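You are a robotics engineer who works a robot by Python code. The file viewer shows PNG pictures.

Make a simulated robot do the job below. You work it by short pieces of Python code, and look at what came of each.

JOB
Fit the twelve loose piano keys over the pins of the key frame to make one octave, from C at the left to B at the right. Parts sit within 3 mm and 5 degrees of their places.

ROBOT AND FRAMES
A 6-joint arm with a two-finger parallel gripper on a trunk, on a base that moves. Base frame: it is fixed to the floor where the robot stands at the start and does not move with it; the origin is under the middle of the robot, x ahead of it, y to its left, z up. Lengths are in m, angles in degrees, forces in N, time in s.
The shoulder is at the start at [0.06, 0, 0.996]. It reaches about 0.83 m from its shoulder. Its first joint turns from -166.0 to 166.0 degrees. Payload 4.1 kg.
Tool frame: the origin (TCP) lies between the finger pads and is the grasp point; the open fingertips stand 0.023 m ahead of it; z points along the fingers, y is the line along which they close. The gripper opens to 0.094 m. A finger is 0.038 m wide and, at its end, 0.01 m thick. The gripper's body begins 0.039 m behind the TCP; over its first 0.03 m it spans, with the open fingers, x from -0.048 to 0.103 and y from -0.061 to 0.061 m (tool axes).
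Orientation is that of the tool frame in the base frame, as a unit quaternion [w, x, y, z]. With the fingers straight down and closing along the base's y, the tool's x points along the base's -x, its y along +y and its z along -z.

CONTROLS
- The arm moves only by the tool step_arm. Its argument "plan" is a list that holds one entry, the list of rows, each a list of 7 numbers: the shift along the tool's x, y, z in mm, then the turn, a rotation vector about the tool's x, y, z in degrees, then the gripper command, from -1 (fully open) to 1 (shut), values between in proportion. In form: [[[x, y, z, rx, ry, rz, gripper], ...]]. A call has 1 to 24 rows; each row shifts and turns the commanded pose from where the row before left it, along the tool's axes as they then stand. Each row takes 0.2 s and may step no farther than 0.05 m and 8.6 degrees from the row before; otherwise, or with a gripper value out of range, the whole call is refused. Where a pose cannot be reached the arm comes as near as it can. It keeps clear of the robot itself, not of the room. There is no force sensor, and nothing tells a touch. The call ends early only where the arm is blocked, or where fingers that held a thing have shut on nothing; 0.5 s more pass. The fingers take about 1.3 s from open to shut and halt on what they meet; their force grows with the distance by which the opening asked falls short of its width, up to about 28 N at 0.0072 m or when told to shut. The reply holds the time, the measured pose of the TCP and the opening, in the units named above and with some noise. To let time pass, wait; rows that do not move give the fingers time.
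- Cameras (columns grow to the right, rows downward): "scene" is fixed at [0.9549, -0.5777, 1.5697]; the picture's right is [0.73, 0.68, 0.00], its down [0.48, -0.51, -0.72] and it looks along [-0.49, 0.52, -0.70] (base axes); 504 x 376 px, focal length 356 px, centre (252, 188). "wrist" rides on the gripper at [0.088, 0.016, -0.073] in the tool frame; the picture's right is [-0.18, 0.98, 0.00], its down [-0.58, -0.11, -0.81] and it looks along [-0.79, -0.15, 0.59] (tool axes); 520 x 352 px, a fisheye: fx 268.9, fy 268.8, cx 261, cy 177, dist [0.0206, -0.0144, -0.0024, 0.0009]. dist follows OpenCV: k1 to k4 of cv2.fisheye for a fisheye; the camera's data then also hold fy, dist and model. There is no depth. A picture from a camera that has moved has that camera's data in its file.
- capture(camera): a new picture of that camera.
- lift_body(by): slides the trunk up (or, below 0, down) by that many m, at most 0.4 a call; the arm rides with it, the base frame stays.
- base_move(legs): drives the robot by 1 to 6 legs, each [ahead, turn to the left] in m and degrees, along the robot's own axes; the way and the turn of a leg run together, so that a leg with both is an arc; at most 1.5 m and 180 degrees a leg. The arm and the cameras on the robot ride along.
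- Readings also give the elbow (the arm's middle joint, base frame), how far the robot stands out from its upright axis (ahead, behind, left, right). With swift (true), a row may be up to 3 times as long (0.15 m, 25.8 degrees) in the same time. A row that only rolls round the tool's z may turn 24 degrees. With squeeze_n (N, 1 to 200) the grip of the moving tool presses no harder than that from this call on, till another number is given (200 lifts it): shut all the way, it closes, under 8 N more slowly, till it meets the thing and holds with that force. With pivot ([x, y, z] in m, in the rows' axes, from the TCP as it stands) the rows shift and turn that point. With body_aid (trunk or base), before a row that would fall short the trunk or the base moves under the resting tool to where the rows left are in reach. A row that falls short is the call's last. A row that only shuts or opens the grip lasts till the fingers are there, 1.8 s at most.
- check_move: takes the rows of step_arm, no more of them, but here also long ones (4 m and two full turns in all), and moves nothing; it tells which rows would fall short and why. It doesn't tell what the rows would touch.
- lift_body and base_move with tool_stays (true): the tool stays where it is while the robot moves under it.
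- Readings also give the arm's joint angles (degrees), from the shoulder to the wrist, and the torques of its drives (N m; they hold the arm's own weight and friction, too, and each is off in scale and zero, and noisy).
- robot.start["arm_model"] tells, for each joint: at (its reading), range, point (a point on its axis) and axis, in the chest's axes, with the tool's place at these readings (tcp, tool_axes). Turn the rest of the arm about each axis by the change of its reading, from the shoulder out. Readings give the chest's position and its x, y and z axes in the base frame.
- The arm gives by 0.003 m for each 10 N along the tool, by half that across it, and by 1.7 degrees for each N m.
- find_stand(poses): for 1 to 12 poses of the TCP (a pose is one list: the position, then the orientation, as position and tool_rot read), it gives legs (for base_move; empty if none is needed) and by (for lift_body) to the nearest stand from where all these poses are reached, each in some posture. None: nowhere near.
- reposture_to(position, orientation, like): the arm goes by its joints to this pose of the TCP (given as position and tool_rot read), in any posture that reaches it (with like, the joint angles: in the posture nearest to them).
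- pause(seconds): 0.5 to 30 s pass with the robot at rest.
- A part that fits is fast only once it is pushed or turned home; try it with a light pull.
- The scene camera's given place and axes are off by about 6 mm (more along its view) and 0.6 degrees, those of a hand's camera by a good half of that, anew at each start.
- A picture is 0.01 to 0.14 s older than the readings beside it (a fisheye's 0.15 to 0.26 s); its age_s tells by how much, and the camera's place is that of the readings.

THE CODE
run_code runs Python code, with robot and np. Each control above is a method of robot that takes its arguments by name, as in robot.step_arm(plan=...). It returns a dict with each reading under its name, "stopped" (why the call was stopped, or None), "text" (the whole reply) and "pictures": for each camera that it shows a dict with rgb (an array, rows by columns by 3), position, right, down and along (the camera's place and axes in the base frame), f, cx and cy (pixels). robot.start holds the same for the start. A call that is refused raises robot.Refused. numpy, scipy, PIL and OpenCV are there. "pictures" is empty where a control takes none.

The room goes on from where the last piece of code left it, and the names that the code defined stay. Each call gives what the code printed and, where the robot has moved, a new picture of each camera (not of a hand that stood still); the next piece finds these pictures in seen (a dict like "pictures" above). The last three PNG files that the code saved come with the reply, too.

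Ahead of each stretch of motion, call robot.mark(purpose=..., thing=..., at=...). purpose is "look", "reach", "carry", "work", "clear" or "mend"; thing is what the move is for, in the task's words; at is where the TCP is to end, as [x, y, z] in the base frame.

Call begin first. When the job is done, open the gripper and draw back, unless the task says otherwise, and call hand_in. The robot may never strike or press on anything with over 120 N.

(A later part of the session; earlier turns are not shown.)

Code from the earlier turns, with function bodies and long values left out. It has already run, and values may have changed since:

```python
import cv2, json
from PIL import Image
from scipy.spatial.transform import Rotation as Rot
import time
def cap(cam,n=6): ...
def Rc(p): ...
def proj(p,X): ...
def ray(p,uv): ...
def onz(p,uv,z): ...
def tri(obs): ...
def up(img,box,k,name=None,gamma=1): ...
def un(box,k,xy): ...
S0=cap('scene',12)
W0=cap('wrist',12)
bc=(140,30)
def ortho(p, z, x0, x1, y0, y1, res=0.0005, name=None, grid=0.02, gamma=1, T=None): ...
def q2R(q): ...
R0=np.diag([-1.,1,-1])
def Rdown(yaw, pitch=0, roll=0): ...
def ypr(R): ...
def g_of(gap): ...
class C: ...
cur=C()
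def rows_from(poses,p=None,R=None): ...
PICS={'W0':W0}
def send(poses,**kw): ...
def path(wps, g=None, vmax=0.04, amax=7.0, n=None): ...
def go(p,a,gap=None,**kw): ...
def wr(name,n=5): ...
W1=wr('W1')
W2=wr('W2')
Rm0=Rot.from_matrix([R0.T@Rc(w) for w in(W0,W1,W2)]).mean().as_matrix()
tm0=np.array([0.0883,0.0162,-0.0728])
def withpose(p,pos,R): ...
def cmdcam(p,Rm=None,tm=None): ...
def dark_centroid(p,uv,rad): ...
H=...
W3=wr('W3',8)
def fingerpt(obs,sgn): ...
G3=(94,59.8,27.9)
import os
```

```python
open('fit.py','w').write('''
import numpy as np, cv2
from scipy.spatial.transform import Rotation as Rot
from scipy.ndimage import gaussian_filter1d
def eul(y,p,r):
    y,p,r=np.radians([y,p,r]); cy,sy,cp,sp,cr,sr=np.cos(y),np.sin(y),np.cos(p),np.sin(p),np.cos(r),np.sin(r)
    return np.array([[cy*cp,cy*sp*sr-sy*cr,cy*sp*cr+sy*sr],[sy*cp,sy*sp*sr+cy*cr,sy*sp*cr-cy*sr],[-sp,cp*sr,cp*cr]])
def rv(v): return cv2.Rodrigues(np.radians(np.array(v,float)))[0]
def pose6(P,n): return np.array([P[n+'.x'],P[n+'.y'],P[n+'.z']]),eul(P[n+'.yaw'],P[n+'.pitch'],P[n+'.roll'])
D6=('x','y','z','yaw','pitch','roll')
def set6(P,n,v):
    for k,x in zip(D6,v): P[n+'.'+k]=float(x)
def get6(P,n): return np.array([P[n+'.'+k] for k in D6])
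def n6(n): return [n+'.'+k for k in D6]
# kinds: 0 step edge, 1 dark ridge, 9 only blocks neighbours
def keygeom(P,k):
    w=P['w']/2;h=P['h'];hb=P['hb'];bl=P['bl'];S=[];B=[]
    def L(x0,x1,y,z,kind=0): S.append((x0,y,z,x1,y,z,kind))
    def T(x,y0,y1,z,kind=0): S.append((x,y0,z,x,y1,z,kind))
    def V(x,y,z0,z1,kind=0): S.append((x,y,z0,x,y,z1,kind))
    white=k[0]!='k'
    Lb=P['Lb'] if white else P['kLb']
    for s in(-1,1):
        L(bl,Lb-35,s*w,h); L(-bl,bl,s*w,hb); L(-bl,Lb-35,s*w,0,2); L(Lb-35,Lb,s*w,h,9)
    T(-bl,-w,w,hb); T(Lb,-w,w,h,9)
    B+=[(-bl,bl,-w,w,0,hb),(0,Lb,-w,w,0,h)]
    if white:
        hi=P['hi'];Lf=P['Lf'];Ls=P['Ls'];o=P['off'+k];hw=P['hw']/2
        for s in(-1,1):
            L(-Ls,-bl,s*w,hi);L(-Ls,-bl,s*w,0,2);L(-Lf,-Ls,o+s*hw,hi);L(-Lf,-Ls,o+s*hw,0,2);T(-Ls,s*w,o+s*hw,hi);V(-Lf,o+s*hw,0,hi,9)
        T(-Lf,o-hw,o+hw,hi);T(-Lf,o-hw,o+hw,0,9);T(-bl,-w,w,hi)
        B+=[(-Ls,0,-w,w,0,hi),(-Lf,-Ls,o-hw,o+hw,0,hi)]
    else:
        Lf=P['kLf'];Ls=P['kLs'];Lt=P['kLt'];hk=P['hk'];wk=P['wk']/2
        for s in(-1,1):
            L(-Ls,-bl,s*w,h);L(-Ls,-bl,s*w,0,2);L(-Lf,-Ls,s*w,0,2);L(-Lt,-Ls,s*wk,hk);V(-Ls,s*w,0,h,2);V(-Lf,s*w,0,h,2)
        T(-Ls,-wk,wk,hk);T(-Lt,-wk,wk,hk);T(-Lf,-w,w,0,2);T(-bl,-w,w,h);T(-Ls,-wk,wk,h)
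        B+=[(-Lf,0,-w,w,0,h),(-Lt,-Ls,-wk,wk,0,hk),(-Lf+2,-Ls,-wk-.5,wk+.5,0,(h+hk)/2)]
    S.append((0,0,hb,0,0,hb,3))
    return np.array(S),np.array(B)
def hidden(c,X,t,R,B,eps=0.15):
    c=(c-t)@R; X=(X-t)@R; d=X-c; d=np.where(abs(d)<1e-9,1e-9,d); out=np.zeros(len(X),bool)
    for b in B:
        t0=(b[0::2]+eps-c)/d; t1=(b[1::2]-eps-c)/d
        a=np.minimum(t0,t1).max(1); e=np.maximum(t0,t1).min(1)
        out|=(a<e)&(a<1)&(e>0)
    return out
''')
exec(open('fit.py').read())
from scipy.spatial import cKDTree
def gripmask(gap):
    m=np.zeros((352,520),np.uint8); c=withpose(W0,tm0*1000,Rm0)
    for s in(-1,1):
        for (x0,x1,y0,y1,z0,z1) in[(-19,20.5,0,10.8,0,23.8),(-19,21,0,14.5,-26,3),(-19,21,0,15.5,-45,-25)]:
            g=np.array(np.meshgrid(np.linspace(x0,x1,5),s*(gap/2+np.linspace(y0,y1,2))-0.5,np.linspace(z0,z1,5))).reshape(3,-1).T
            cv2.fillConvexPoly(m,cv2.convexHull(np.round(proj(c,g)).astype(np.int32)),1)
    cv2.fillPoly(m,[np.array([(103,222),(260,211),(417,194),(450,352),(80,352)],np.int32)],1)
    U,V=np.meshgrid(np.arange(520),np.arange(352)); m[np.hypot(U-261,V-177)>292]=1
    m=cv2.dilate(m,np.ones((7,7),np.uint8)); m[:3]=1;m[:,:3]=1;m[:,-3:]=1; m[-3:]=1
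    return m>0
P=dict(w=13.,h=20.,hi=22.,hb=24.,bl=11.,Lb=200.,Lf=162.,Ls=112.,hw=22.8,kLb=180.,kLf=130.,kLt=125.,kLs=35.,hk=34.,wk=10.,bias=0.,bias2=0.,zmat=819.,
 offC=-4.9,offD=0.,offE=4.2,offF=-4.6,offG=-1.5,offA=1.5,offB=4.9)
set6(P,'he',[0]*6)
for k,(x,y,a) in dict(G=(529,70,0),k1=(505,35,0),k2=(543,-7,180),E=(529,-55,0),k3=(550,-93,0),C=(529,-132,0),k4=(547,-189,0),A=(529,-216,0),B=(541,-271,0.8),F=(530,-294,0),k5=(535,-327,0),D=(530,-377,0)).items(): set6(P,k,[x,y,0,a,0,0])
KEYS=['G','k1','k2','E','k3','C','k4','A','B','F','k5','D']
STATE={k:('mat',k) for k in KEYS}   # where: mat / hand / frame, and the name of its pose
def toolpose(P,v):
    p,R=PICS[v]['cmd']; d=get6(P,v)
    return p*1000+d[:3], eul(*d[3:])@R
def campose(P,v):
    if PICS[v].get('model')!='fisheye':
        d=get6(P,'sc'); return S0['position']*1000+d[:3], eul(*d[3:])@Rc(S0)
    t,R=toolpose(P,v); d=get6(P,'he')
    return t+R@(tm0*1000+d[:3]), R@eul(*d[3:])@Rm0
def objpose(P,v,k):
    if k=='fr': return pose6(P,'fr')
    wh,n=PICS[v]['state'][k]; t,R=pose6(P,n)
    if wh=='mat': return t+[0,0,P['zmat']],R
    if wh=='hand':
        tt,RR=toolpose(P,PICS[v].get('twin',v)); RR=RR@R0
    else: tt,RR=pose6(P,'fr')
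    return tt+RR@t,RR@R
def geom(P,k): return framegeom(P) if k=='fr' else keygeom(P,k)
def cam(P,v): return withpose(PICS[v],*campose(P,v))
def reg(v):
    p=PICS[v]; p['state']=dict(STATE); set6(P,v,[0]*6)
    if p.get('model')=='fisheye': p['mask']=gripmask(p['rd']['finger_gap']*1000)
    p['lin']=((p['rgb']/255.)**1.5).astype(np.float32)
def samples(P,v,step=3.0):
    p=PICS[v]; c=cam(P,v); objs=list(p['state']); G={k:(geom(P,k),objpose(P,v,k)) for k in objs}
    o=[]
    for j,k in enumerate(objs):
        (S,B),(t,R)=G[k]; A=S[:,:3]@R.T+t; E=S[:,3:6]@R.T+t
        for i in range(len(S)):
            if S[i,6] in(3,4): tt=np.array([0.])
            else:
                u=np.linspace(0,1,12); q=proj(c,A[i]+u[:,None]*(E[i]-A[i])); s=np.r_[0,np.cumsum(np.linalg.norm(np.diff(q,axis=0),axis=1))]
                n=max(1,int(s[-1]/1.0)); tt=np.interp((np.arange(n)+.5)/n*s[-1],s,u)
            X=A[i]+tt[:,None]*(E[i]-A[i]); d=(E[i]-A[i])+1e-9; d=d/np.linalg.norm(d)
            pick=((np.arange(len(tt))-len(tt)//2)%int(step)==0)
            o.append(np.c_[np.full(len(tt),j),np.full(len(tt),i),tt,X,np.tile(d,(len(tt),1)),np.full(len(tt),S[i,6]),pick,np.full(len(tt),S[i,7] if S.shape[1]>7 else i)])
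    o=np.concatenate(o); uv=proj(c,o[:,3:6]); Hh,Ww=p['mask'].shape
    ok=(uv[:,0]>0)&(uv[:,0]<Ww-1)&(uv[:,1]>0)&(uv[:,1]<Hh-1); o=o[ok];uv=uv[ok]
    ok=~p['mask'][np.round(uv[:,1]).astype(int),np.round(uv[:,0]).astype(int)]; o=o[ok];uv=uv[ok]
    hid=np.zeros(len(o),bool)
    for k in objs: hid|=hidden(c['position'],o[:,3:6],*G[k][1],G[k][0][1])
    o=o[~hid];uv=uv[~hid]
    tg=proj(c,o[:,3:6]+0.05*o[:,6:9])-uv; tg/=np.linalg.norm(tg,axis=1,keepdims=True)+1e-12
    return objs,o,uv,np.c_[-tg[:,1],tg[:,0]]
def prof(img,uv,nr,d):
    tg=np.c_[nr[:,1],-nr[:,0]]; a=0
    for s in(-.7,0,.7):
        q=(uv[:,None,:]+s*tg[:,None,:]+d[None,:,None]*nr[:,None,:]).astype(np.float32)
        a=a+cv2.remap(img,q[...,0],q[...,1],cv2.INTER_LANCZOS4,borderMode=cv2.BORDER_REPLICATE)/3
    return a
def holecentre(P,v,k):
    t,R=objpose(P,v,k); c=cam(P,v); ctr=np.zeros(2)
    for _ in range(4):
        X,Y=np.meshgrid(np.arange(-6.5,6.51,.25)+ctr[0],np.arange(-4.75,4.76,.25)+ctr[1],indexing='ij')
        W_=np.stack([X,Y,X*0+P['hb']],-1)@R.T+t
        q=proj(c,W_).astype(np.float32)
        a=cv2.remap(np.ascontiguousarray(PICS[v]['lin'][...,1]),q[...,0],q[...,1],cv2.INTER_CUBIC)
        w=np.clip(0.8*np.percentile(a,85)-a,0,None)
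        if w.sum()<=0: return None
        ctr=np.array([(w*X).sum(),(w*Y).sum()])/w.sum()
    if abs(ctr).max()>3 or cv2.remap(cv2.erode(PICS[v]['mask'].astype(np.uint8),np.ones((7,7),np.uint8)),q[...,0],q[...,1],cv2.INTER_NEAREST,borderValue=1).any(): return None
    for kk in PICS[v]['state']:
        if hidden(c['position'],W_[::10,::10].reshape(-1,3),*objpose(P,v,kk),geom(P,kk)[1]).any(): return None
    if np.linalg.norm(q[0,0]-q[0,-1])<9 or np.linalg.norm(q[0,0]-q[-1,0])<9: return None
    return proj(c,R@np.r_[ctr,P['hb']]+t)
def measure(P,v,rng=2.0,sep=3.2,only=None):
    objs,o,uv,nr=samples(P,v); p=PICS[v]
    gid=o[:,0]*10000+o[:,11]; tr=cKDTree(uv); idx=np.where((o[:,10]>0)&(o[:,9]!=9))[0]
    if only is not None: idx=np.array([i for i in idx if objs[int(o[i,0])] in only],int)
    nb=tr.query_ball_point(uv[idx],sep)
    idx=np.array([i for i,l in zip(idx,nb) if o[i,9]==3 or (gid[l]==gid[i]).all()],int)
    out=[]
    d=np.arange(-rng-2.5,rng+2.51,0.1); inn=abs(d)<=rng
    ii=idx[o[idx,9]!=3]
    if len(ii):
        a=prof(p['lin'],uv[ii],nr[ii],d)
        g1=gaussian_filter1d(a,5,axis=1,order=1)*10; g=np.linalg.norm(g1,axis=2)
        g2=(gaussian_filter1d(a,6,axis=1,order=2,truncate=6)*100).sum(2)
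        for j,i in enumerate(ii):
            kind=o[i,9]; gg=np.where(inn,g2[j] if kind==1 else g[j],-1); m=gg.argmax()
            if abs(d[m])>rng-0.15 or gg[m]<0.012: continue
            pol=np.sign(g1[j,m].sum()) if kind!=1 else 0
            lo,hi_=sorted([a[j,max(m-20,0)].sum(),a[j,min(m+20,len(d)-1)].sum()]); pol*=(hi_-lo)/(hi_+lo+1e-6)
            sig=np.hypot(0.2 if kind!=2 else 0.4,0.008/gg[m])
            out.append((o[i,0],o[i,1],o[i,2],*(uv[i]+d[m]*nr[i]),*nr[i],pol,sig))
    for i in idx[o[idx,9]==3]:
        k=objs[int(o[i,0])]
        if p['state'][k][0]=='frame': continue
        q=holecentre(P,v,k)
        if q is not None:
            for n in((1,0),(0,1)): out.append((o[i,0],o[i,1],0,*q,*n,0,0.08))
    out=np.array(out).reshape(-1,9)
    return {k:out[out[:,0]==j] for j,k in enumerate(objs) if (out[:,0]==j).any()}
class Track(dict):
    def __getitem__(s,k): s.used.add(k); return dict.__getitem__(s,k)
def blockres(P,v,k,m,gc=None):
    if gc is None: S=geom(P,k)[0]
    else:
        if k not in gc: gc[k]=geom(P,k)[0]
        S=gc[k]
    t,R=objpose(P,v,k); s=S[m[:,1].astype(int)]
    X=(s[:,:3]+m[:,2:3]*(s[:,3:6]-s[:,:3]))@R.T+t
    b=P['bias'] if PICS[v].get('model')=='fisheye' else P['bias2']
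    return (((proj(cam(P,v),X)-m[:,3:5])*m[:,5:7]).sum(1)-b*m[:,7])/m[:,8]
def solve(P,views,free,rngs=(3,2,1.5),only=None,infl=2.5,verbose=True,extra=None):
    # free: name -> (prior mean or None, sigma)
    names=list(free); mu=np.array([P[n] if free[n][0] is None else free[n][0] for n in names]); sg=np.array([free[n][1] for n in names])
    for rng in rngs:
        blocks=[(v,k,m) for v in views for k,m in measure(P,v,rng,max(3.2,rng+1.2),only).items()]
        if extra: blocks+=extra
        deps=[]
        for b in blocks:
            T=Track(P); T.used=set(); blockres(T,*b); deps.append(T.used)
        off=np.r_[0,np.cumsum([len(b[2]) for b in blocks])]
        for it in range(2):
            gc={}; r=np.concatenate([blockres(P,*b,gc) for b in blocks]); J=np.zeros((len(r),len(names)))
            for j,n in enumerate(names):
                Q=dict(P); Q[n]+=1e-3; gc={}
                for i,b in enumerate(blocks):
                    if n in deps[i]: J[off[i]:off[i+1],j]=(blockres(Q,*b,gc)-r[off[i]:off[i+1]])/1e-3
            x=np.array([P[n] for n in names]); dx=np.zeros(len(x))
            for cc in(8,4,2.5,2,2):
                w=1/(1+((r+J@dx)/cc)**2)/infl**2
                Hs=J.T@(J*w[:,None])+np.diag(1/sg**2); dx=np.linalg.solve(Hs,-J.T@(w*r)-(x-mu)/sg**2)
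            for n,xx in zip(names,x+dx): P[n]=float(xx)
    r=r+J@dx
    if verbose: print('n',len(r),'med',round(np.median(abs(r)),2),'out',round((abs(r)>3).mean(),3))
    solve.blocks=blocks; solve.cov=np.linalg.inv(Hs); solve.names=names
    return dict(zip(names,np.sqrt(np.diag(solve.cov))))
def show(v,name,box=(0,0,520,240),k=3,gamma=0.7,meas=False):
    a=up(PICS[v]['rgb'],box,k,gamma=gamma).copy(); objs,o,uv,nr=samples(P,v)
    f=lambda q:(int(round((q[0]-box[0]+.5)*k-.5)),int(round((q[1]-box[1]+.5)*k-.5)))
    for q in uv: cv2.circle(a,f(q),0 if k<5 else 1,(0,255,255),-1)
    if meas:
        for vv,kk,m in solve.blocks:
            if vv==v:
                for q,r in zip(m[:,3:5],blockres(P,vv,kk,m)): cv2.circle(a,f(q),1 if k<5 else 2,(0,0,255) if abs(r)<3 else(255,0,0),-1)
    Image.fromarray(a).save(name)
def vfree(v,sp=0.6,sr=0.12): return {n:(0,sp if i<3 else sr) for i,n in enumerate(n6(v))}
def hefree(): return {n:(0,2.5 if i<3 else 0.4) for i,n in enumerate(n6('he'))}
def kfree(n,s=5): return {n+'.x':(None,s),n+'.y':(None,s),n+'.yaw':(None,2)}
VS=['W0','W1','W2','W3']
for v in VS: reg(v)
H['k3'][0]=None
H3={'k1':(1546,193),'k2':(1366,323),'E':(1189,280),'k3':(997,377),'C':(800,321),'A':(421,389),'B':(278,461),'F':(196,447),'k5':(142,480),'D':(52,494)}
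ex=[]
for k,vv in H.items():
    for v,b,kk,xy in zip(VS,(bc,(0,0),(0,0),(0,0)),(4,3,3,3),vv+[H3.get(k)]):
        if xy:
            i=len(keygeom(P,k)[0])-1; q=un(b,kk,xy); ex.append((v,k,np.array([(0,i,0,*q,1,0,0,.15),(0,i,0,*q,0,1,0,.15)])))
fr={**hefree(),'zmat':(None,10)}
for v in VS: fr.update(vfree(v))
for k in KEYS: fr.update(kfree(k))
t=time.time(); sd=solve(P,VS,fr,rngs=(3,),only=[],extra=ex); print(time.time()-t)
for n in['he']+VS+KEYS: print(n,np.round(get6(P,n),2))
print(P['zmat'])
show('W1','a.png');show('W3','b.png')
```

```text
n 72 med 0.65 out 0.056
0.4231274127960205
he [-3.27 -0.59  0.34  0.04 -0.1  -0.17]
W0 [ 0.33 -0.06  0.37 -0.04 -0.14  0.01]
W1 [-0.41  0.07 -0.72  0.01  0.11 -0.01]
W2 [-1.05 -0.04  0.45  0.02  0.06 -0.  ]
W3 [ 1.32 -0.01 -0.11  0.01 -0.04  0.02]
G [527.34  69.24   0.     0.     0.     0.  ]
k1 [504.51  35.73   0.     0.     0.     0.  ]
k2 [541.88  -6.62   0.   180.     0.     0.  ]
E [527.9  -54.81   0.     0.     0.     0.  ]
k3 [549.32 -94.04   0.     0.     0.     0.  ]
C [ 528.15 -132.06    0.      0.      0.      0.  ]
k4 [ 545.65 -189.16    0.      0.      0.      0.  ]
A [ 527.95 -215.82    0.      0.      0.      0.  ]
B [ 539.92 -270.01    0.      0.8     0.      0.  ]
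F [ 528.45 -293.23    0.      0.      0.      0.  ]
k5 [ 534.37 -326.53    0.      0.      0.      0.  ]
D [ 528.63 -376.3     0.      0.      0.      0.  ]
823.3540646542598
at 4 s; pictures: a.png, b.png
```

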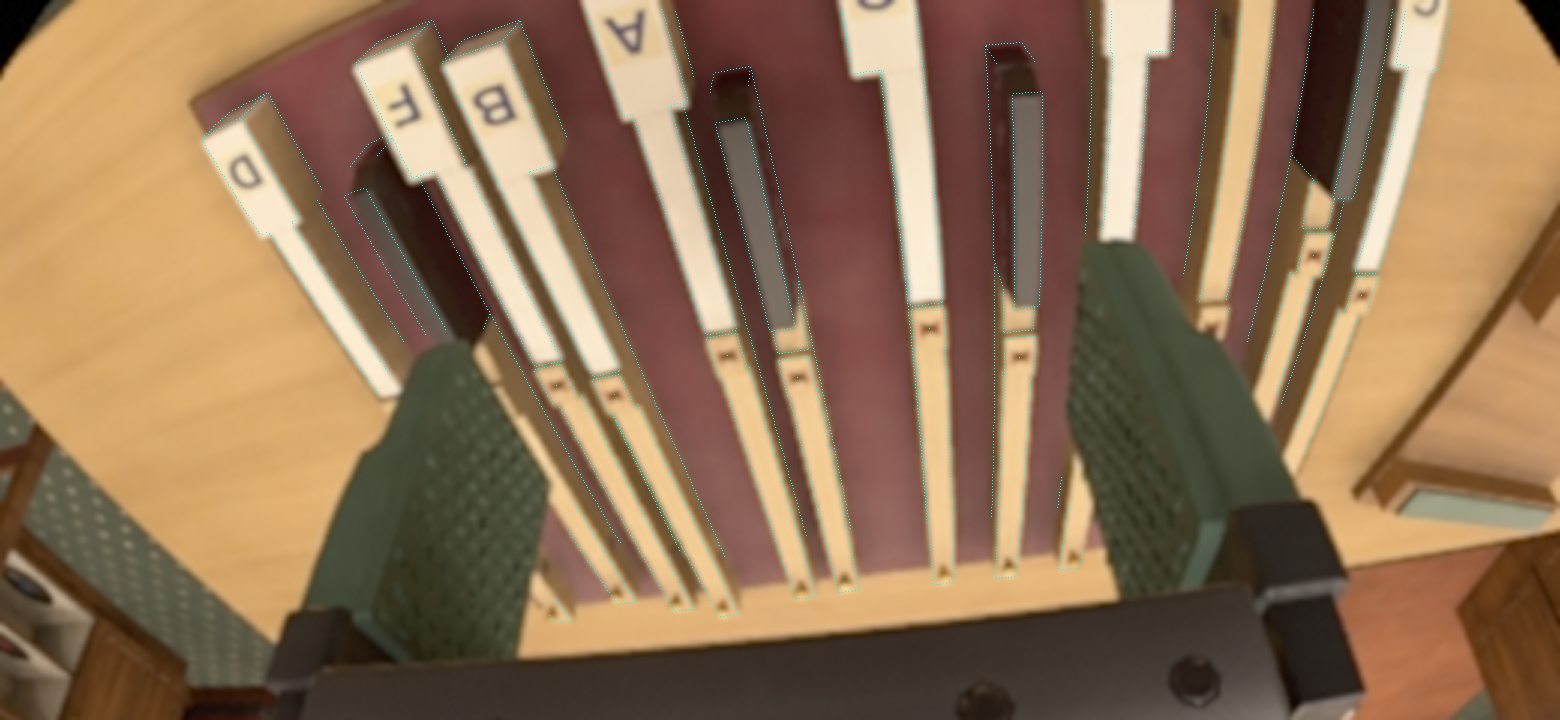

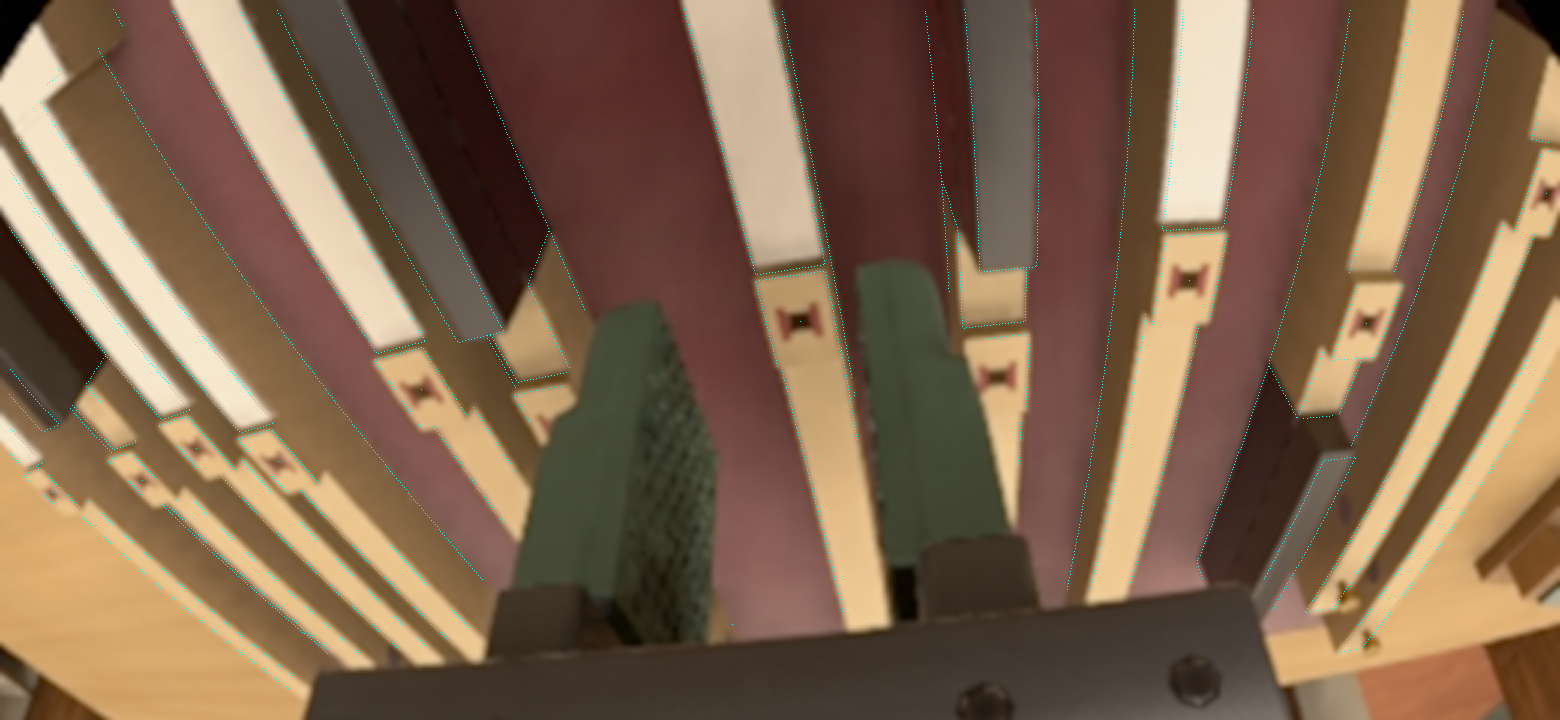

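```python
def hefree(): return {n:(m,s) for n,m,s in zip(n6('he'),(-1,0.7,-0.4,0,0,0),(1,1,1,.4,.4,.4))}
def kfree(n,s=50): return {n+'.x':(None,s),n+'.y':(None,s),n+'.yaw':(None,5)}
KD=['w','h','hi','hb','bl','Lf','Ls','hw','kLf','kLt','kLs','hk','wk']+['off'+k for k in 'CDEFGAB']
fr={**hefree(),'zmat':(None,50),'bias':(0,.5),**{n:(None,5) for n in KD}}
for v in VS: fr.update(vfree(v))
for k in KEYS: fr.update(kfree(k))
t=time.time(); sd=solve(P,VS,fr,rngs=(3,2,1.5,1.5)); print(time.time()-t)
for n in['he']+VS+KEYS: print(n,np.round(get6(P,n),2))
print({n:(round(P[n],2),round(sd[n],2)) for n in KD+['zmat','bias']})
show('W2','a.png',meas=True);show('W3','b.png',meas=True)
```

```text
n 4116 med 0.38 out 0.006
4.430840492248535
he [-1.01  0.7  -0.39  0.2   0.21 -0.24]
W0 [ 0.66 -0.03  0.84  0.03 -0.17  0.06]
W1 [-0.29  0.16 -1.18 -0.    0.03 -0.01]
W2 [-1.38 -0.22  0.95  0.01  0.14 -0.  ]
W3 [ 1.02  0.09 -0.61 -0.06  0.01 -0.03]
G [ 5.4264e+02  6.9960e+01  0.0000e+00 -2.8000e-01  0.0000e+00  0.0000e+00]
k1 [5.0199e+02 3.7150e+01 0.0000e+00 1.3000e-01 0.0000e+00 0.0000e+00]
k2 [538.64  -5.95   0.   179.66   0.     0.  ]
E [ 5.2455e+02 -5.4010e+01  0.0000e+00 -1.7000e-01  0.0000e+00  0.0000e+00]
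k3 [ 5.4577e+02 -9.2950e+01  0.0000e+00 -2.0000e-01  0.0000e+00  0.0000e+00]
C [ 5.2453e+02 -1.3088e+02  0.0000e+00 -1.2000e-01  0.0000e+00  0.0000e+00]
k4 [ 5.4165e+02 -1.8773e+02  0.0000e+00 -3.5000e-01  0.0000e+00  0.0000e+00]
A [ 5.2453e+02 -2.1464e+02  0.0000e+00 -1.0000e-02  0.0000e+00  0.0000e+00]
B [ 536.33 -268.72    0.      1.05    0.      0.  ]
F [ 5.2458e+02 -2.9139e+02  0.0000e+00  5.0000e-02  0.0000e+00  0.0000e+00]
k5 [ 5.2989e+02 -3.2405e+02  0.0000e+00 -1.8000e-01  0.0000e+00  0.0000e+00]
D [ 5.2507e+02 -3.7492e+02  0.0000e+00  1.3000e-01  0.0000e+00  0.0000e+00]
{'w': (12.69, np.float64(0.08)), 'h': (20.42, np.float64(0.14)), 'hi': (22.18, np.float64(0.15)), 'hb': (25.49, np.float64(0.15)), 'bl': (11.18, np.float64(0.14)), 'Lf': (160.42, np.float64(0.54)), 'Ls': (109.97, np.float64(0.37)), 'hw': (22.62, np.float64(0.12)), 'kLf': (128.53, np.float64(0.6)), 'kLt': (122.14, np.float64(0.46)), 'kLs': (33.27, np.float64(0.23)), 'hk': (34.03, np.float64(0.18)), 'wk': (9.33, np.float64(0.07)), 'offC': (-5.04, np.float64(0.19)), 'offD': (-0.94, np.float64(0.18)), 'offE': (2.95, np.float64(0.2)), 'offF': (-6.86, np.float64(0.13)), 'offG': (-3.0, np.float64(0.27)), 'offA': (1.11, np.float64(0.11)), 'offB': (5.03, np.float64(0.11)), 'zmat': (822.02, np.float64(1.25)), 'bias': (0.26, np.float64(0.04))}
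at 4 s; pictures: a.png, b.png
```

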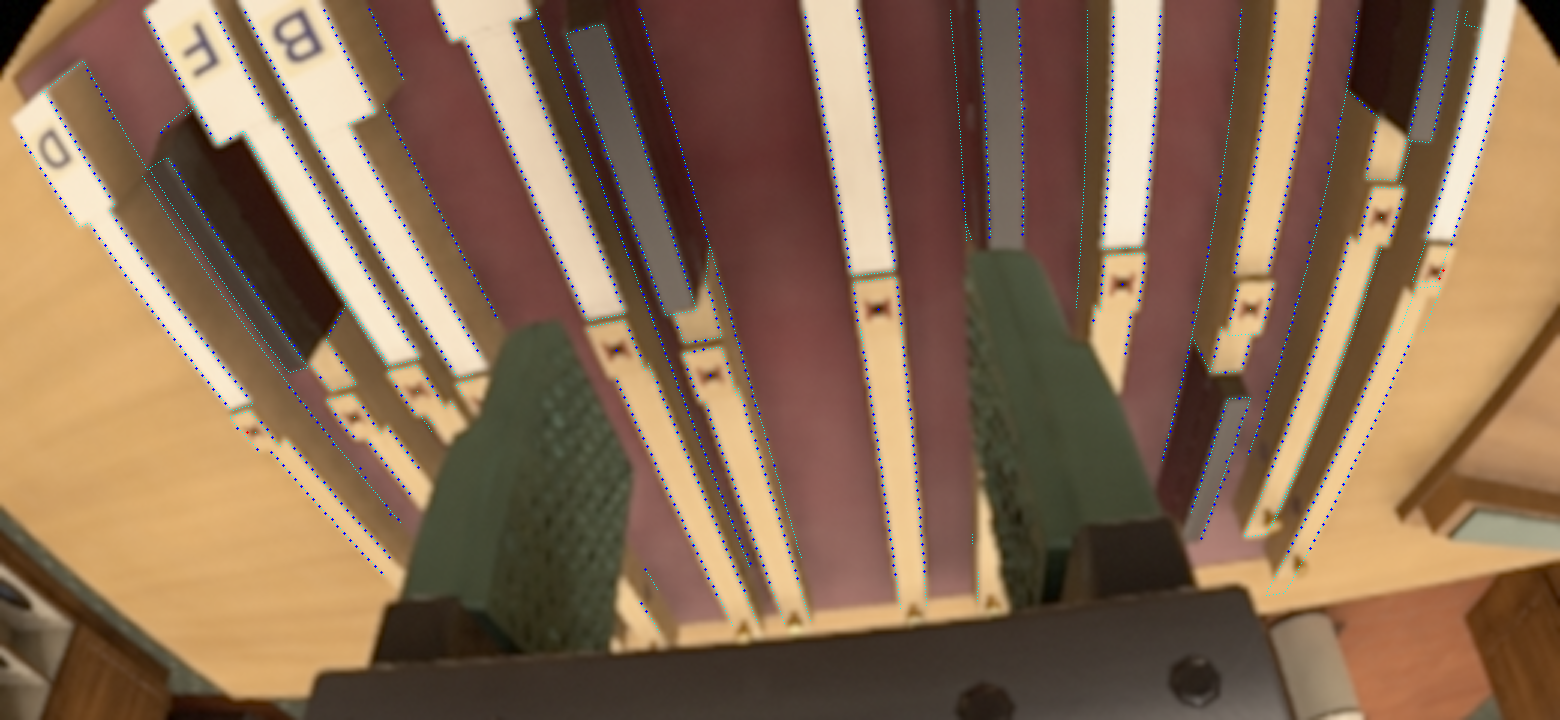

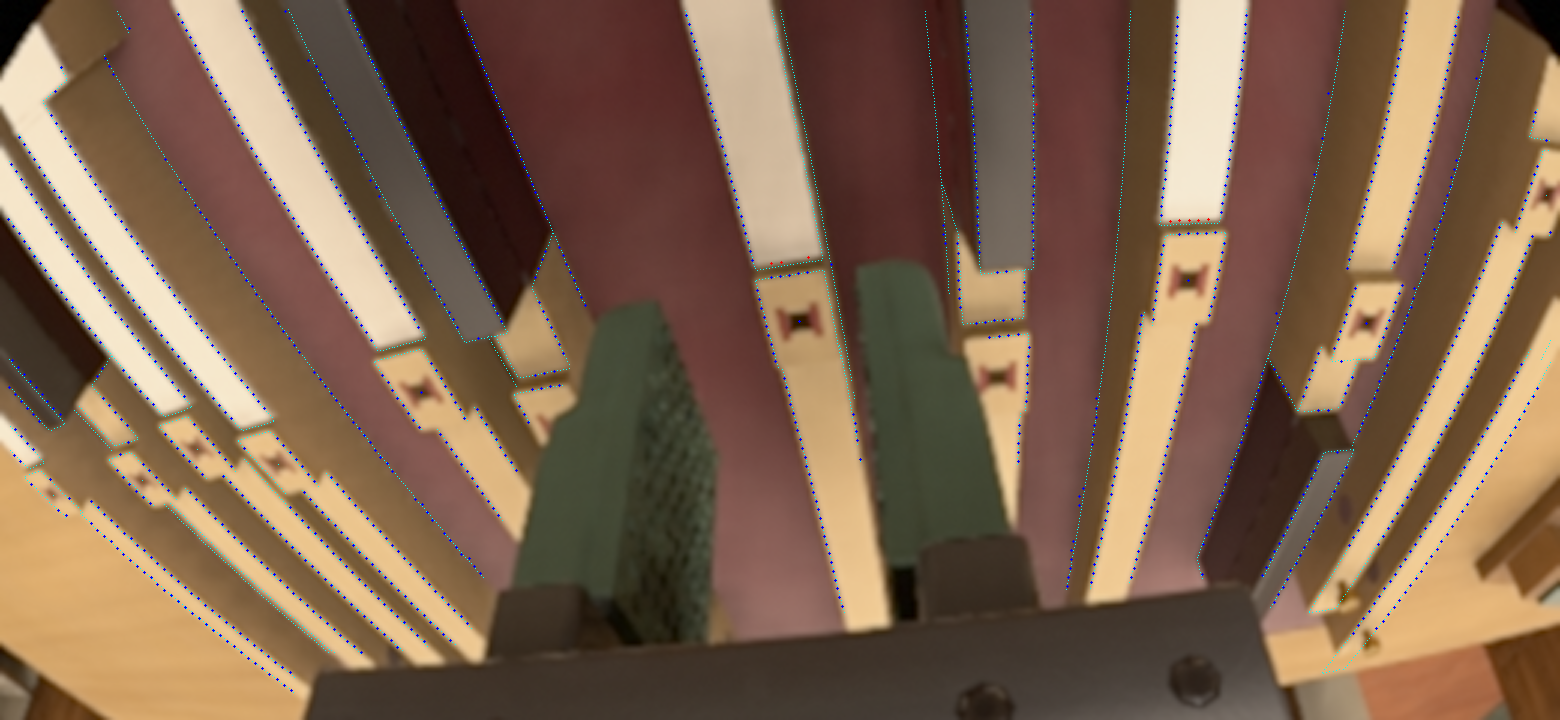

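```python
np.set_printoptions(suppress=True,linewidth=200)
W4=wr('W4',8); reg('W4'); set6(P,'W4',get6(P,'W3')); print(W4['position'],W3['position'],W4['age_s'])
print(abs(W4['rgb']-W3['rgb']).mean())
P['G.x']=525.
VS=['W0','W1','W2','W3','W4']
def given(v):
    p=PICS[v]; R=Rot.from_matrix(Rc(p)@Rm0.T).as_matrix(); t=p['position']-R@tm0
    return np.r_[(t-p['cmd'][0])*1000,Rot.from_matrix(R@p['cmd'][1].T).as_euler('ZYX',degrees=True)]
def read6(v):
    p=PICS[v]; return np.r_[(np.array(p['rd']['position'])-p['cmd'][0])*1000,Rot.from_matrix(q2R(p['rd']['tool_rot'])@p['cmd'][1].T).as_euler('ZYX',degrees=True)]
def vfree(v,sp=0.5,sr=0.1):
    g=given(v); return {n:(g[i],sp if i<3 else sr) for i,n in enumerate(n6(v))}
for v in VS: fr.update(vfree(v))
sd=solve(P,VS,fr,rngs=(2,1.5),extra=ex)
for n in VS: print(n,np.round(get6(P,n),2),np.round(given(n),2),np.round(read6(n),2))
for n in['he']+KEYS: print(n,np.round(get6(P,n),2))
print({n:round(P[n],2) for n in KD+['zmat','bias']})
am=robot.start['arm_model']
def fk(j):
    R=np.eye(3);t=np.zeros(3)
    for a,p,q,q0 in zip(am['axis'],am['point'],j,am['at']):
        if not any(a): continue
        r=rv(np.array(a)/np.linalg.norm(a)*(q-q0)); p=np.array(p); t=t+R@(p-r@p); R=R@r
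    return t+R@np.array(am['tcp']),R@np.array(am['tool_axes']).T
for v in VS:
    rd=PICS[v]['rd']; t,R=fk(rd['joint angles']); print(v,np.round((t+rd['chest position']-PICS[v]['cmd'][0])*1000,1),np.round(ypr(R),2))
```

```text
W4 cam in cmd tool [ 86.3  16.5 -73.5] [ 0.026  0.205 -0.151] sd 1.1102230246251565e-16
[ 0.4287 -0.1165  0.9705] [ 0.4287 -0.1165  0.9705] 0.229
0.58109796
n 5593 med 0.41 out 0.005
W0 [ 0.59 -0.37 -0.06 -0.01 -0.27  0.05] [-0.01 -0.68 -0.75 -0.12 -0.09 -0.  ] [-0.2  0.1  0.3  0.   0.   0. ]
W1 [-0.1   0.24 -0.91  0.02 -0.   -0.03] [ 0.03  0.44 -0.58  0.02 -0.02  0.01] [-1.6   0.5  -0.8   0.    0.11  0.  ]
W2 [-0.93 -0.    1.5   0.06  0.19 -0.01] [-0.41  0.44  0.93  0.1   0.11 -0.  ] [-0.1   0.9   2.2  -0.11  0.23 -0.11]
W3 [ 1.89  0.48  0.07 -0.01  0.15 -0.02] [ 1.87  0.31  0.54  0.03  0.11 -0.03] [-0.8   0.4   2.   -0.11  0.23 -0.11]
W4 [ 1.88  0.49  0.07 -0.    0.15 -0.02] [ 1.87  0.31  0.54  0.03  0.11 -0.03] [-0.8   0.4   2.   -0.11  0.23 -0.11]
he [-1.01  0.7  -0.38 -0.01 -0.08 -0.2 ]
G [524.97  70.9    0.     0.18   0.     0.  ]
k1 [502.49  37.65   0.     0.59   0.     0.  ]
k2 [539.54  -5.15   0.   180.05   0.     0.  ]
E [525.64 -53.31   0.     0.16   0.     0.  ]
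k3 [547.11 -92.19   0.     0.06   0.     0.  ]
C [ 526.   -130.23    0.      0.12    0.      0.  ]
k4 [ 543.47 -187.1     0.     -0.17    0.      0.  ]
A [ 526.42 -214.12    0.      0.15    0.      0.  ]
B [ 538.29 -268.3     0.      1.15    0.      0.  ]
F [ 526.58 -291.05    0.      0.13    0.      0.  ]
k5 [ 532.32 -323.77    0.     -0.14    0.      0.  ]
D [ 527.03 -374.81    0.      0.11    0.      0.  ]
{'w': 12.68, 'h': 20.46, 'hi': 22.2, 'hb': 25.53, 'bl': 11.18, 'Lf': 160.39, 'Ls': 110.04, 'hw': 22.59, 'kLf': 128.65, 'kLt': 122.39, 'kLs': 33.35, 'hk': 34.07, 'wk': 9.3, 'offC': -5.08, 'offD': -0.92, 'offE': 2.92, 'offF': -6.82, 'offG': -2.91, 'offA': 1.13, 'offB': 5.06, 'zmat': 823.0, 'bias': 0.27}
W0 [ 1.  -1.  -0.2] [ 0.01  0.01 -0.  ]
W1 [-0.2 -1.5 -0.8] [-0.05  0.05 -0.08]
W2 [-0.6 -0.8  0.3] [-0.04  0.22 -0.01]
W3 [ 0.4 -0.6 -0.1] [ 0.03  0.24 -0.1 ]
W4 [ 0.4 -0.6 -0.1] [ 0.03  0.24 -0.1 ]
at 4 s; pictures: none, as the robot has not moved
```

```python
VS=['W0','W1','W2','W3']
def mm(*a): return np.array(a,float)/1000
def fk6(v):
    p=PICS[v]; rd=p['rd']; t,R=fk(rd['joint angles']); A=np.array(rd['chest axes']).T
    return np.r_[(A@t+rd['chest position']-p['cmd'][0])*1000,Rot.from_matrix(A@R@p['cmd'][1].T).as_euler('ZYX',degrees=True)]
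def vprior(v):
    g=given(v);r=read6(v)
    return np.r_[0.4*g[:3]+0.2*r[:3],0.45*g[3:]+0.4*r[3:]]
def vfree(v,sp=0.5,sr=0.08):
    g=vprior(v); return {n:(g[i],sp if i<3 else sr) for i,n in enumerate(n6(v))}
def look(v,n=6,only=None,more={},rngs=(3,2,1.5)):
    wr(v,n); reg(v); set6(P,v,vprior(v))
    sd=solve(P,[v],{**vfree(v,1,.2),**more},rngs=rngs,only=only)
    print(' fit',np.round(get6(P,v),2),'sd',np.round([sd[n] for n in n6(v)],2),'\n given',np.round(given(v),2),'fk',np.round(fk6(v),2))
    return sd
def rel(v,k):
    t,R=toolpose(P,v); R=R@R0; tk,Rk=objpose(P,v,k)
    return np.r_[R.T@(tk-t),Rot.from_matrix(R.T@Rk).as_euler('ZYX',degrees=True)]
send(path([(mm(524.5,-130.5,876),(0.1,0,0)),(mm(526,-130.3,857.5),(0.1,0,0))],vmax=0.012))
look('C1'); print(np.round(rel('C1','C'),2)); show('C1','a.png',meas=True)
```

```text
t 5.5 cmd [ 526.  -130.3  857.5] [0.1 0.  0. ] err [ 1.   1.1 -0.1] [-0.21  0.23 -0.11] gap 0.0279 tq [0.13, -14.76, 0.31, -5.28, -0.07, -0.15, -0.11]
C1 cam in cmd tool [ 87.47  16.15 -71.5 ] [ 0.115  0.116 -0.05 ] sd 1.1102230246251565e-16
n 1244 med 0.47 out 0.013
 fit [-2.3   0.78  2.31 -0.07  0.05  0.  ] sd [0.14 0.02 0.02 0.02 0.02 0.01] 
 given [ 0.78 -0.3  -1.3  -0.07  0.02 -0.12] fk [ 1.46 -0.29  0.17 -0.13  0.13 -0.05]
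[  2.33  -0.72 -36.8    0.09  -0.05  -0.  ]
at 6 s; pictures: scene, wrist, a.png
```

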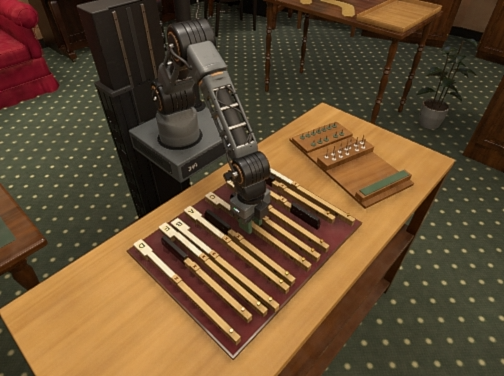

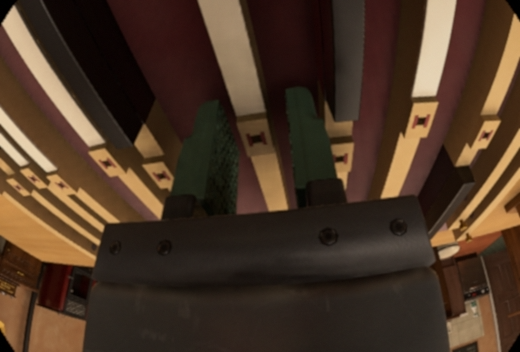

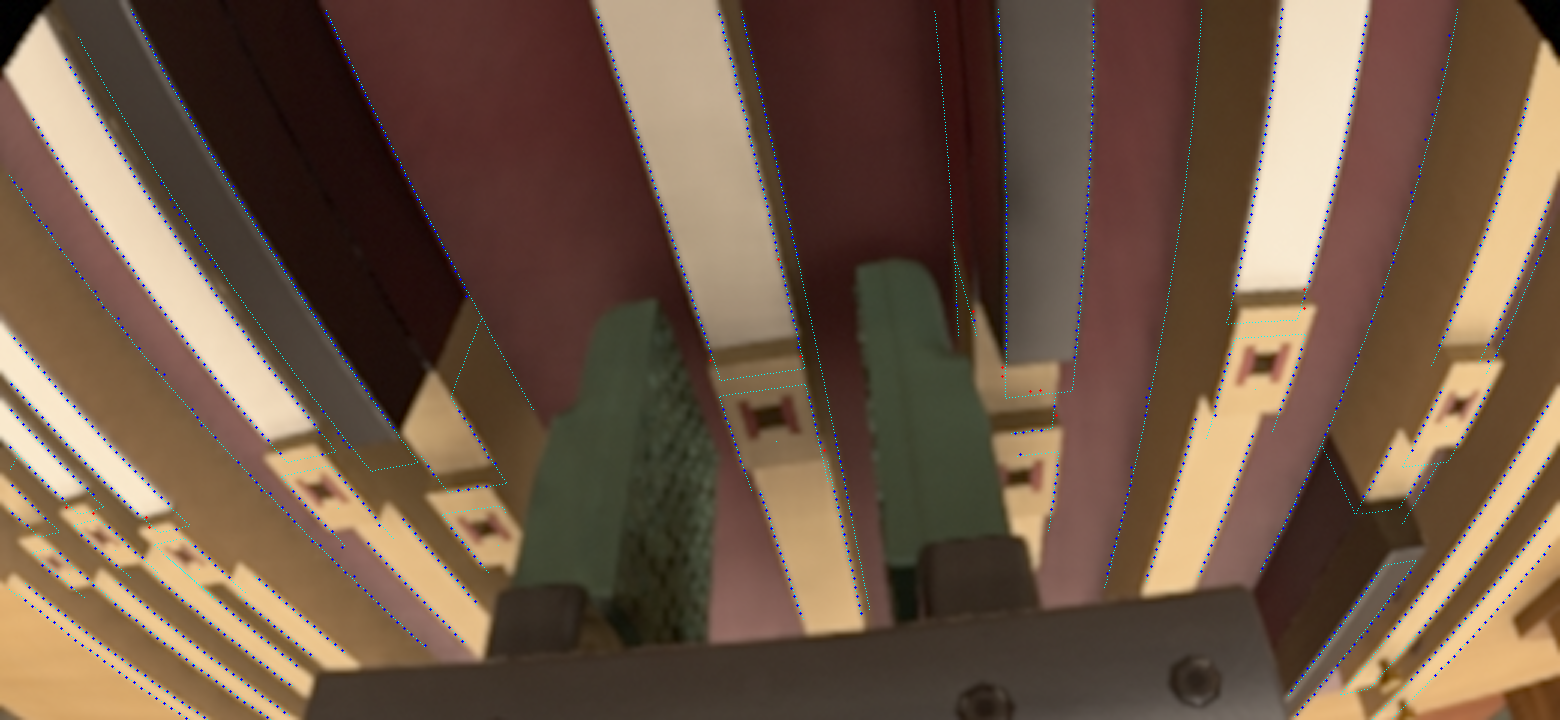

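```python
P['C1.x']=3.5
sd=solve(P,['C1'],vfree('C1',2,.2)); print(np.round(get6(P,'C1'),2),np.round(rel('C1','C'),2))
r=send([(cur.p,cur.R,1.0)])
wr('C2',8); set6(P,'Cg',get6(P,'C')); STATE['C']=('mat','Cg'); reg('C2'); set6(P,'C2',get6(P,'C1'))
sd=solve(P,['C2'],{**vfree('C2',2,.2),**kfree('Cg')},rngs=(5,4,3,2,1.5)); print(np.round(get6(P,'C2'),2),np.round(rel('C2','C'),2),np.round(get6(P,'Cg'),2),np.round(given('C2'),2),np.round(fk6('C2'),2))
show('C2','a.png',meas=True)
```

```text
n 1324 med 0.44 out 0.003
[ 3.16  0.8   2.31 -0.06  0.04  0.  ] [ -3.14  -0.73 -36.8    0.08  -0.04  -0.  ]
t 6.5 cmd [ 526.  -130.3  857.5] [0.1 0.  0. ] err [1.  1.1 0. ] [-0.21  0.11 -0.11] gap 0.0124 tq [0.13, -14.32, 0.23, -5.66, -0.04, 0.03, -0.11]
C2 cam in cmd tool [ 87.47  16.15 -71.6 ] [ 0.122  0.086 -0.05 ] sd 5.551115123125783e-17
n 625 med 1.03 out 0.104
[ 6.39  0.95 -0.17 -0.21 -0.39 -0.76] [ -9.48  -4.02 -34.32   0.88   0.38   0.77] [ 523.14 -133.81    0.      0.76    0.      0.  ] [ 0.82 -0.31 -1.15 -0.07 -0.01 -0.12] [ 1.37 -0.29  0.22 -0.13  0.12 -0.05]
at 7 s; pictures: scene, wrist, a.png
```

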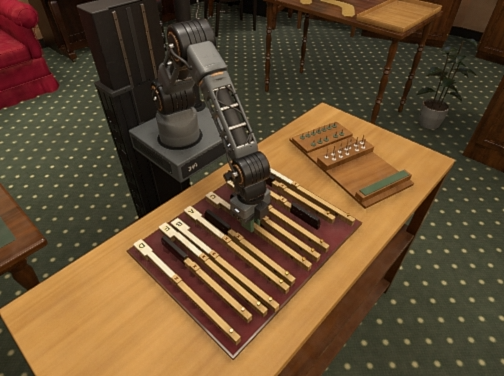

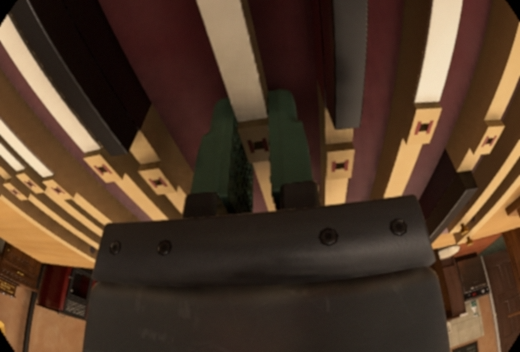

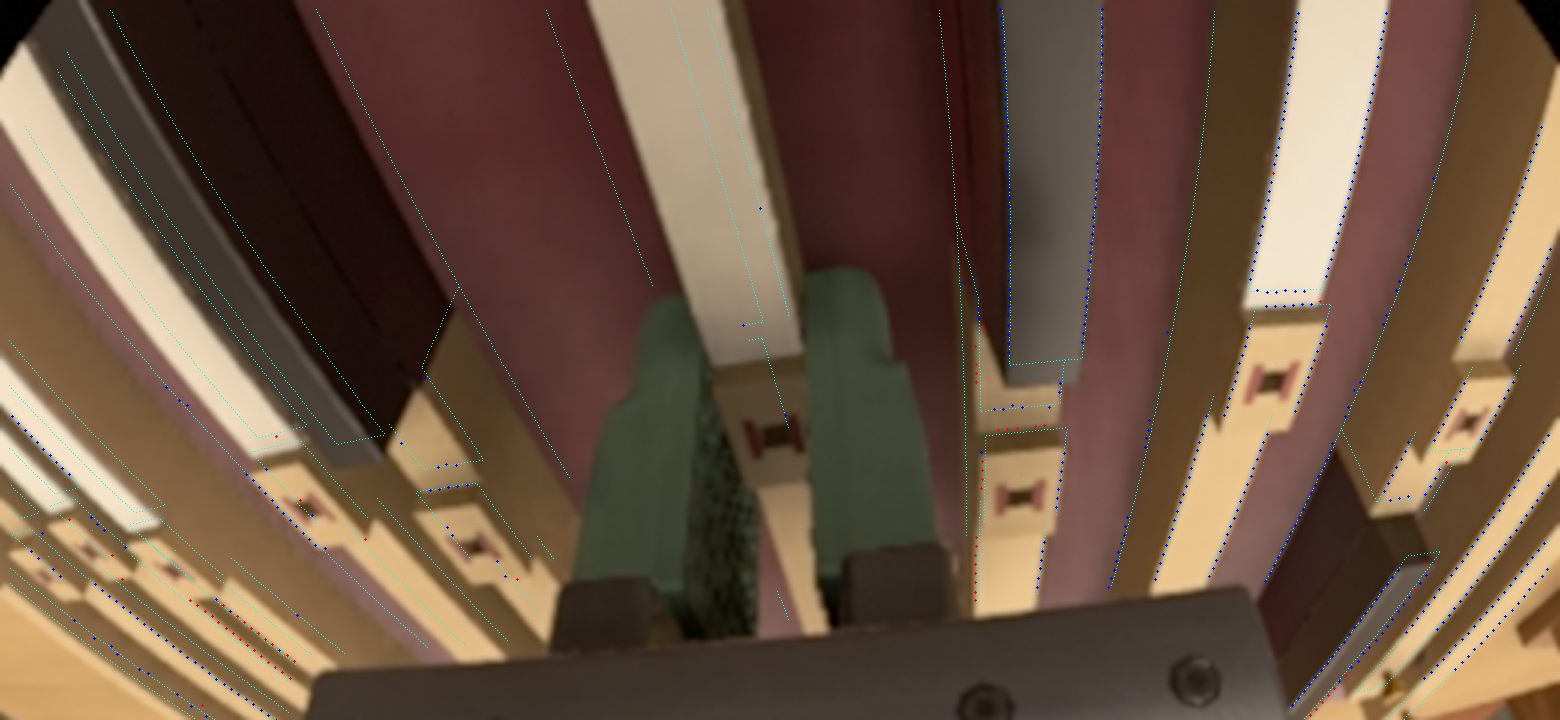

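```python
set6(P,'Cg',get6(P,'C')); set6(P,'C2',[0.8,0.3,0,0,0,0])
sd=solve(P,['C2'],{**vfree('C2',2,.2),**kfree('Cg')},rngs=(3,2,1.5)); print(np.round(get6(P,'C2'),2),np.round(rel('C2','C'),2),np.round(get6(P,'Cg'),2))
show('C2','a.png',meas=True)
```

```text
n 1295 med 0.42 out 0.009
[ 3.83  1.54 -2.37 -0.07 -0.08 -0.03] [ -4.87   0.18 -32.12   0.04   0.08   0.03] [ 525.01 -128.6     0.      0.07    0.      0.  ]
at 7 s; pictures: a.png
```

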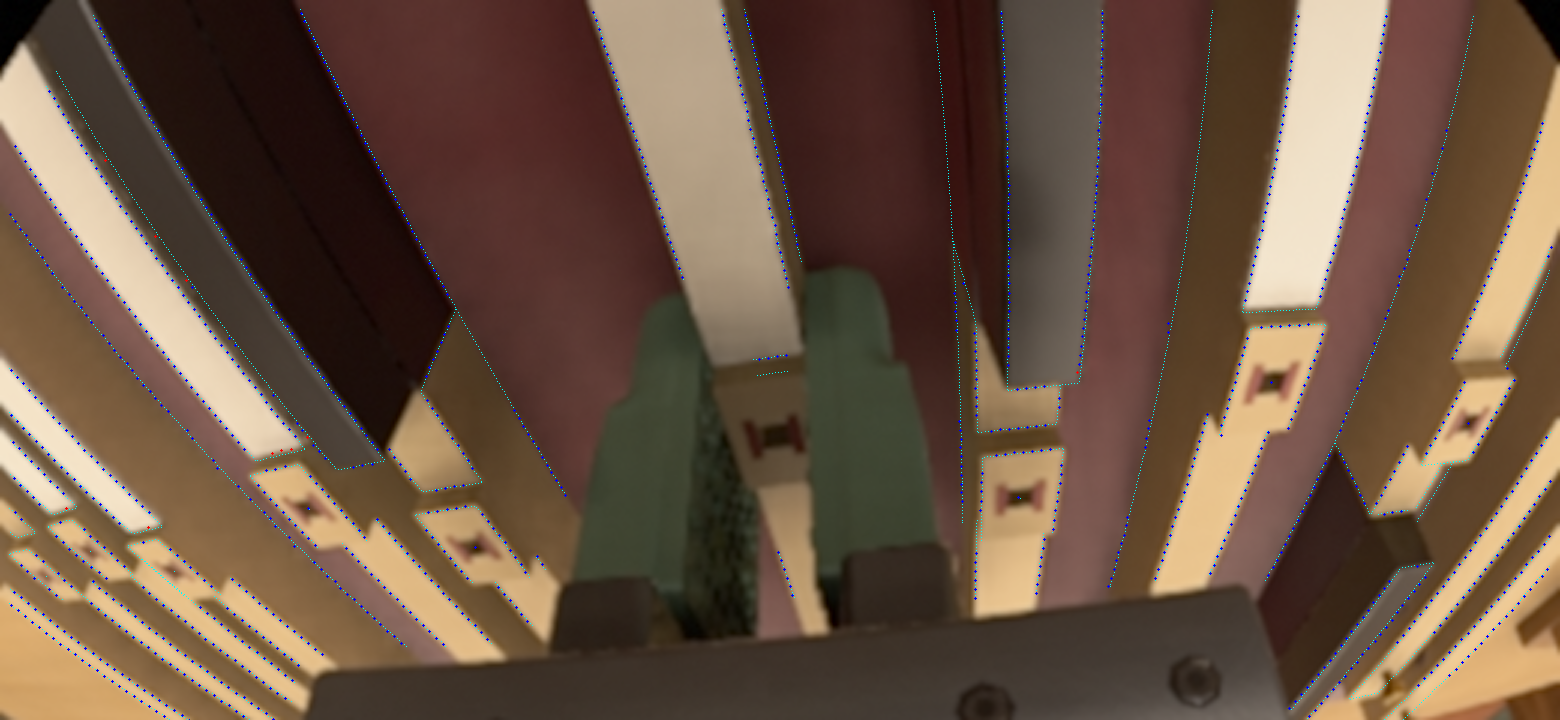

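```python
src=open('fit.py').read().replace("T(-bl,-w,w,hi)","T(-P['Li'],-w,w,hi)"); open('fit.py','w').write(src); exec(src); P['Li']=12.; KD.append('Li')
_hc=holecentre
def holex(P,v,k):
    t,R=objpose(P,v,k); c=cam(P,v); x=0
    for _ in range(5):
        X,Y=np.meshgrid(np.arange(-6.5,6.51,.25)+x,np.arange(-4.,1.6,.25),indexing='ij')
        q=proj(c,np.stack([X,Y,X*0+P['hb']],-1)@R.T+t).astype(np.float32)
        a=cv2.remap(np.ascontiguousarray(PICS[v]['lin'][...,1]),q[...,0],q[...,1],cv2.INTER_CUBIC).mean(1)
        bg=np.linspace(a[:3].mean(),a[-3:].mean(),len(a)); w=np.clip(0.9-a/bg,0,None)
        if w.sum()<=0: return None
        x=(w*X[:,0]).sum()/w.sum()
    if abs(x)>4: return None
    q=proj(c,R@[x,0,P['hb']]+t); d=proj(c,R@[x,.1,P['hb']]+t)-q; d/=np.linalg.norm(d)
    return np.array([[0,len(keygeom(P,k)[0])-1,0,*q,-d[1],d[0],0,0.08]])
_measure=measure
def measure(P,v,rng=2.0,sep=3.2,only=None):
    m=_measure(P,v,rng,sep,only); k=PICS[v].get('held')
    if k and k in m and k[0]!='k' and -25<rel(v,k)[0]<8:
        h=holex(P,v,k)
        if h is not None: m[k]=np.r_[m[k],h]
    return m
PICS['C2']['held']='C'
STALE={'W1','W2','W3','C1'}
VS=['W0','W1','W2','W3','C1','C2']
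def allfree(VS):
    fr={**hefree(),'zmat':(None,50),'bias':(0,.5),**{n:(None,5) for n in KD}}
    for v in VS: fr.update(vfree(v,6,.25) if v in STALE else vfree(v))
    for k in KEYS: fr.update(kfree(k))
    return fr
fr={**allfree(VS),**kfree('Cg')}
sd=solve(P,VS,fr,rngs=(2,1.5),extra=ex)
for n in VS: print(n,np.round(get6(P,n),2),np.round(vprior(n),2))
for n in['he']+KEYS+['Cg']: print(n,np.round(get6(P,n),2))
print({n:round(P[n],2) for n in KD+['zmat','bias']}); print(rel('C2','C').round(2))
```

```text
n 6880 med 0.38 out 0.004
W0 [ 0.24 -0.22  0.13 -0.01 -0.08  0.01] [-0.05 -0.25 -0.24 -0.05 -0.04 -0.  ]
W1 [-1.93 -0.46 -0.63 -0.02  0.21 -0.07] [-0.31  0.28 -0.39  0.01  0.04  0.  ]
W2 [-3.53 -1.04  2.09 -0.01  0.38 -0.06] [-0.19  0.36  0.81 -0.    0.14 -0.05]
W3 [-1.45 -0.89  1.19 -0.09  0.28 -0.08] [ 0.59  0.21  0.61 -0.03  0.14 -0.06]
C1 [-0.36 -0.66  3.75 -0.15  0.15 -0.06] [ 0.51  0.1  -0.54 -0.12  0.1  -0.1 ]
C2 [ 0.3   0.09 -0.88 -0.15  0.02 -0.09] [ 0.53  0.1  -0.46 -0.12  0.04 -0.1 ]
he [-1.02  0.71 -0.4   0.15 -0.08 -0.26]
G [521.37  67.62   0.    -0.19   0.     0.  ]
k1 [498.96  34.84   0.     0.21   0.     0.  ]
k2 [535.52  -7.84   0.   179.72   0.     0.  ]
E [521.63 -55.45   0.    -0.12   0.     0.  ]
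k3 [542.63 -94.04   0.    -0.19   0.     0.  ]
C [ 521.64 -131.67    0.     -0.1     0.      0.  ]
k4 [ 538.67 -188.05    0.     -0.33    0.      0.  ]
A [ 521.69 -214.75    0.     -0.      0.      0.  ]
B [ 533.28 -268.42    0.      1.02    0.      0.  ]
F [ 521.63 -290.93    0.      0.01    0.      0.  ]
k5 [ 527.11 -323.41    0.     -0.2     0.      0.  ]
D [ 521.77 -373.93    0.      0.04    0.      0.  ]
Cg [ 521.71 -130.03    0.     -0.16    0.      0.  ]
{'w': 12.43, 'h': 20.38, 'hi': 22.19, 'hb': 25.43, 'bl': 11.0, 'Lf': 158.63, 'Ls': 109.04, 'hw': 22.29, 'kLf': 127.34, 'kLt': 121.0, 'kLs': 32.84, 'hk': 33.87, 'wk': 9.17, 'offC': -5.07, 'offD': -0.96, 'offE': 2.84, 'offF': -6.83, 'offG': -2.92, 'offA': 1.14, 'offB': 4.98, 'Li': 12.16, 'zmat': 825.35, 'bias': 0.35}
[ -4.58   0.22 -31.27  -0.11  -0.02   0.09]
at 7 s; pictures: none, as the robot has not moved
```

```python
def settle(ps,n=2): return ps+[ps[-1]]*n
def handfree(n): return {n+'.x':(None,1),n+'.y':(None,.5),n+'.z':(None,.25),n+'.yaw':(None,.4),n+'.pitch':(None,1),n+'.roll':(None,.3)}
def inhand(k,v):
    set6(P,k+'h',rel(v,k)); STATE[k]=('hand',k+'h')
inhand('C','C2')
robot.mark(purpose='carry',thing='C key',at=[0.57,0.372,0.885])
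send(settle(path([(mm(526,-130,895),(0,0,0)),(mm(518,-100,935),(0,0,0)),(mm(470,165,975),(0,0,0))],vmax=0.035)))
wr('F1',8); reg('F1'); PICS['F1']['held']='C'
up(PICS['F1']['rgb'],(0,0,520,240),3,'a.png');
```

```text
t 10.0 cmd [470. 165. 975.] [0. 0. 0.] err [-0.3  1.2 -0.1] [-0.11  0.23 -0.11] gap 0.0125 tq [-0.03, -11.46, 0.38, -6.96, -0.08, -0.2, -0.07]
F1 cam in cmd tool [ 88.3  16.1 -71.9] [ 0.141  0.112 -0.034] sd 0.0
at 10 s; pictures: scene, wrist, a.png
```

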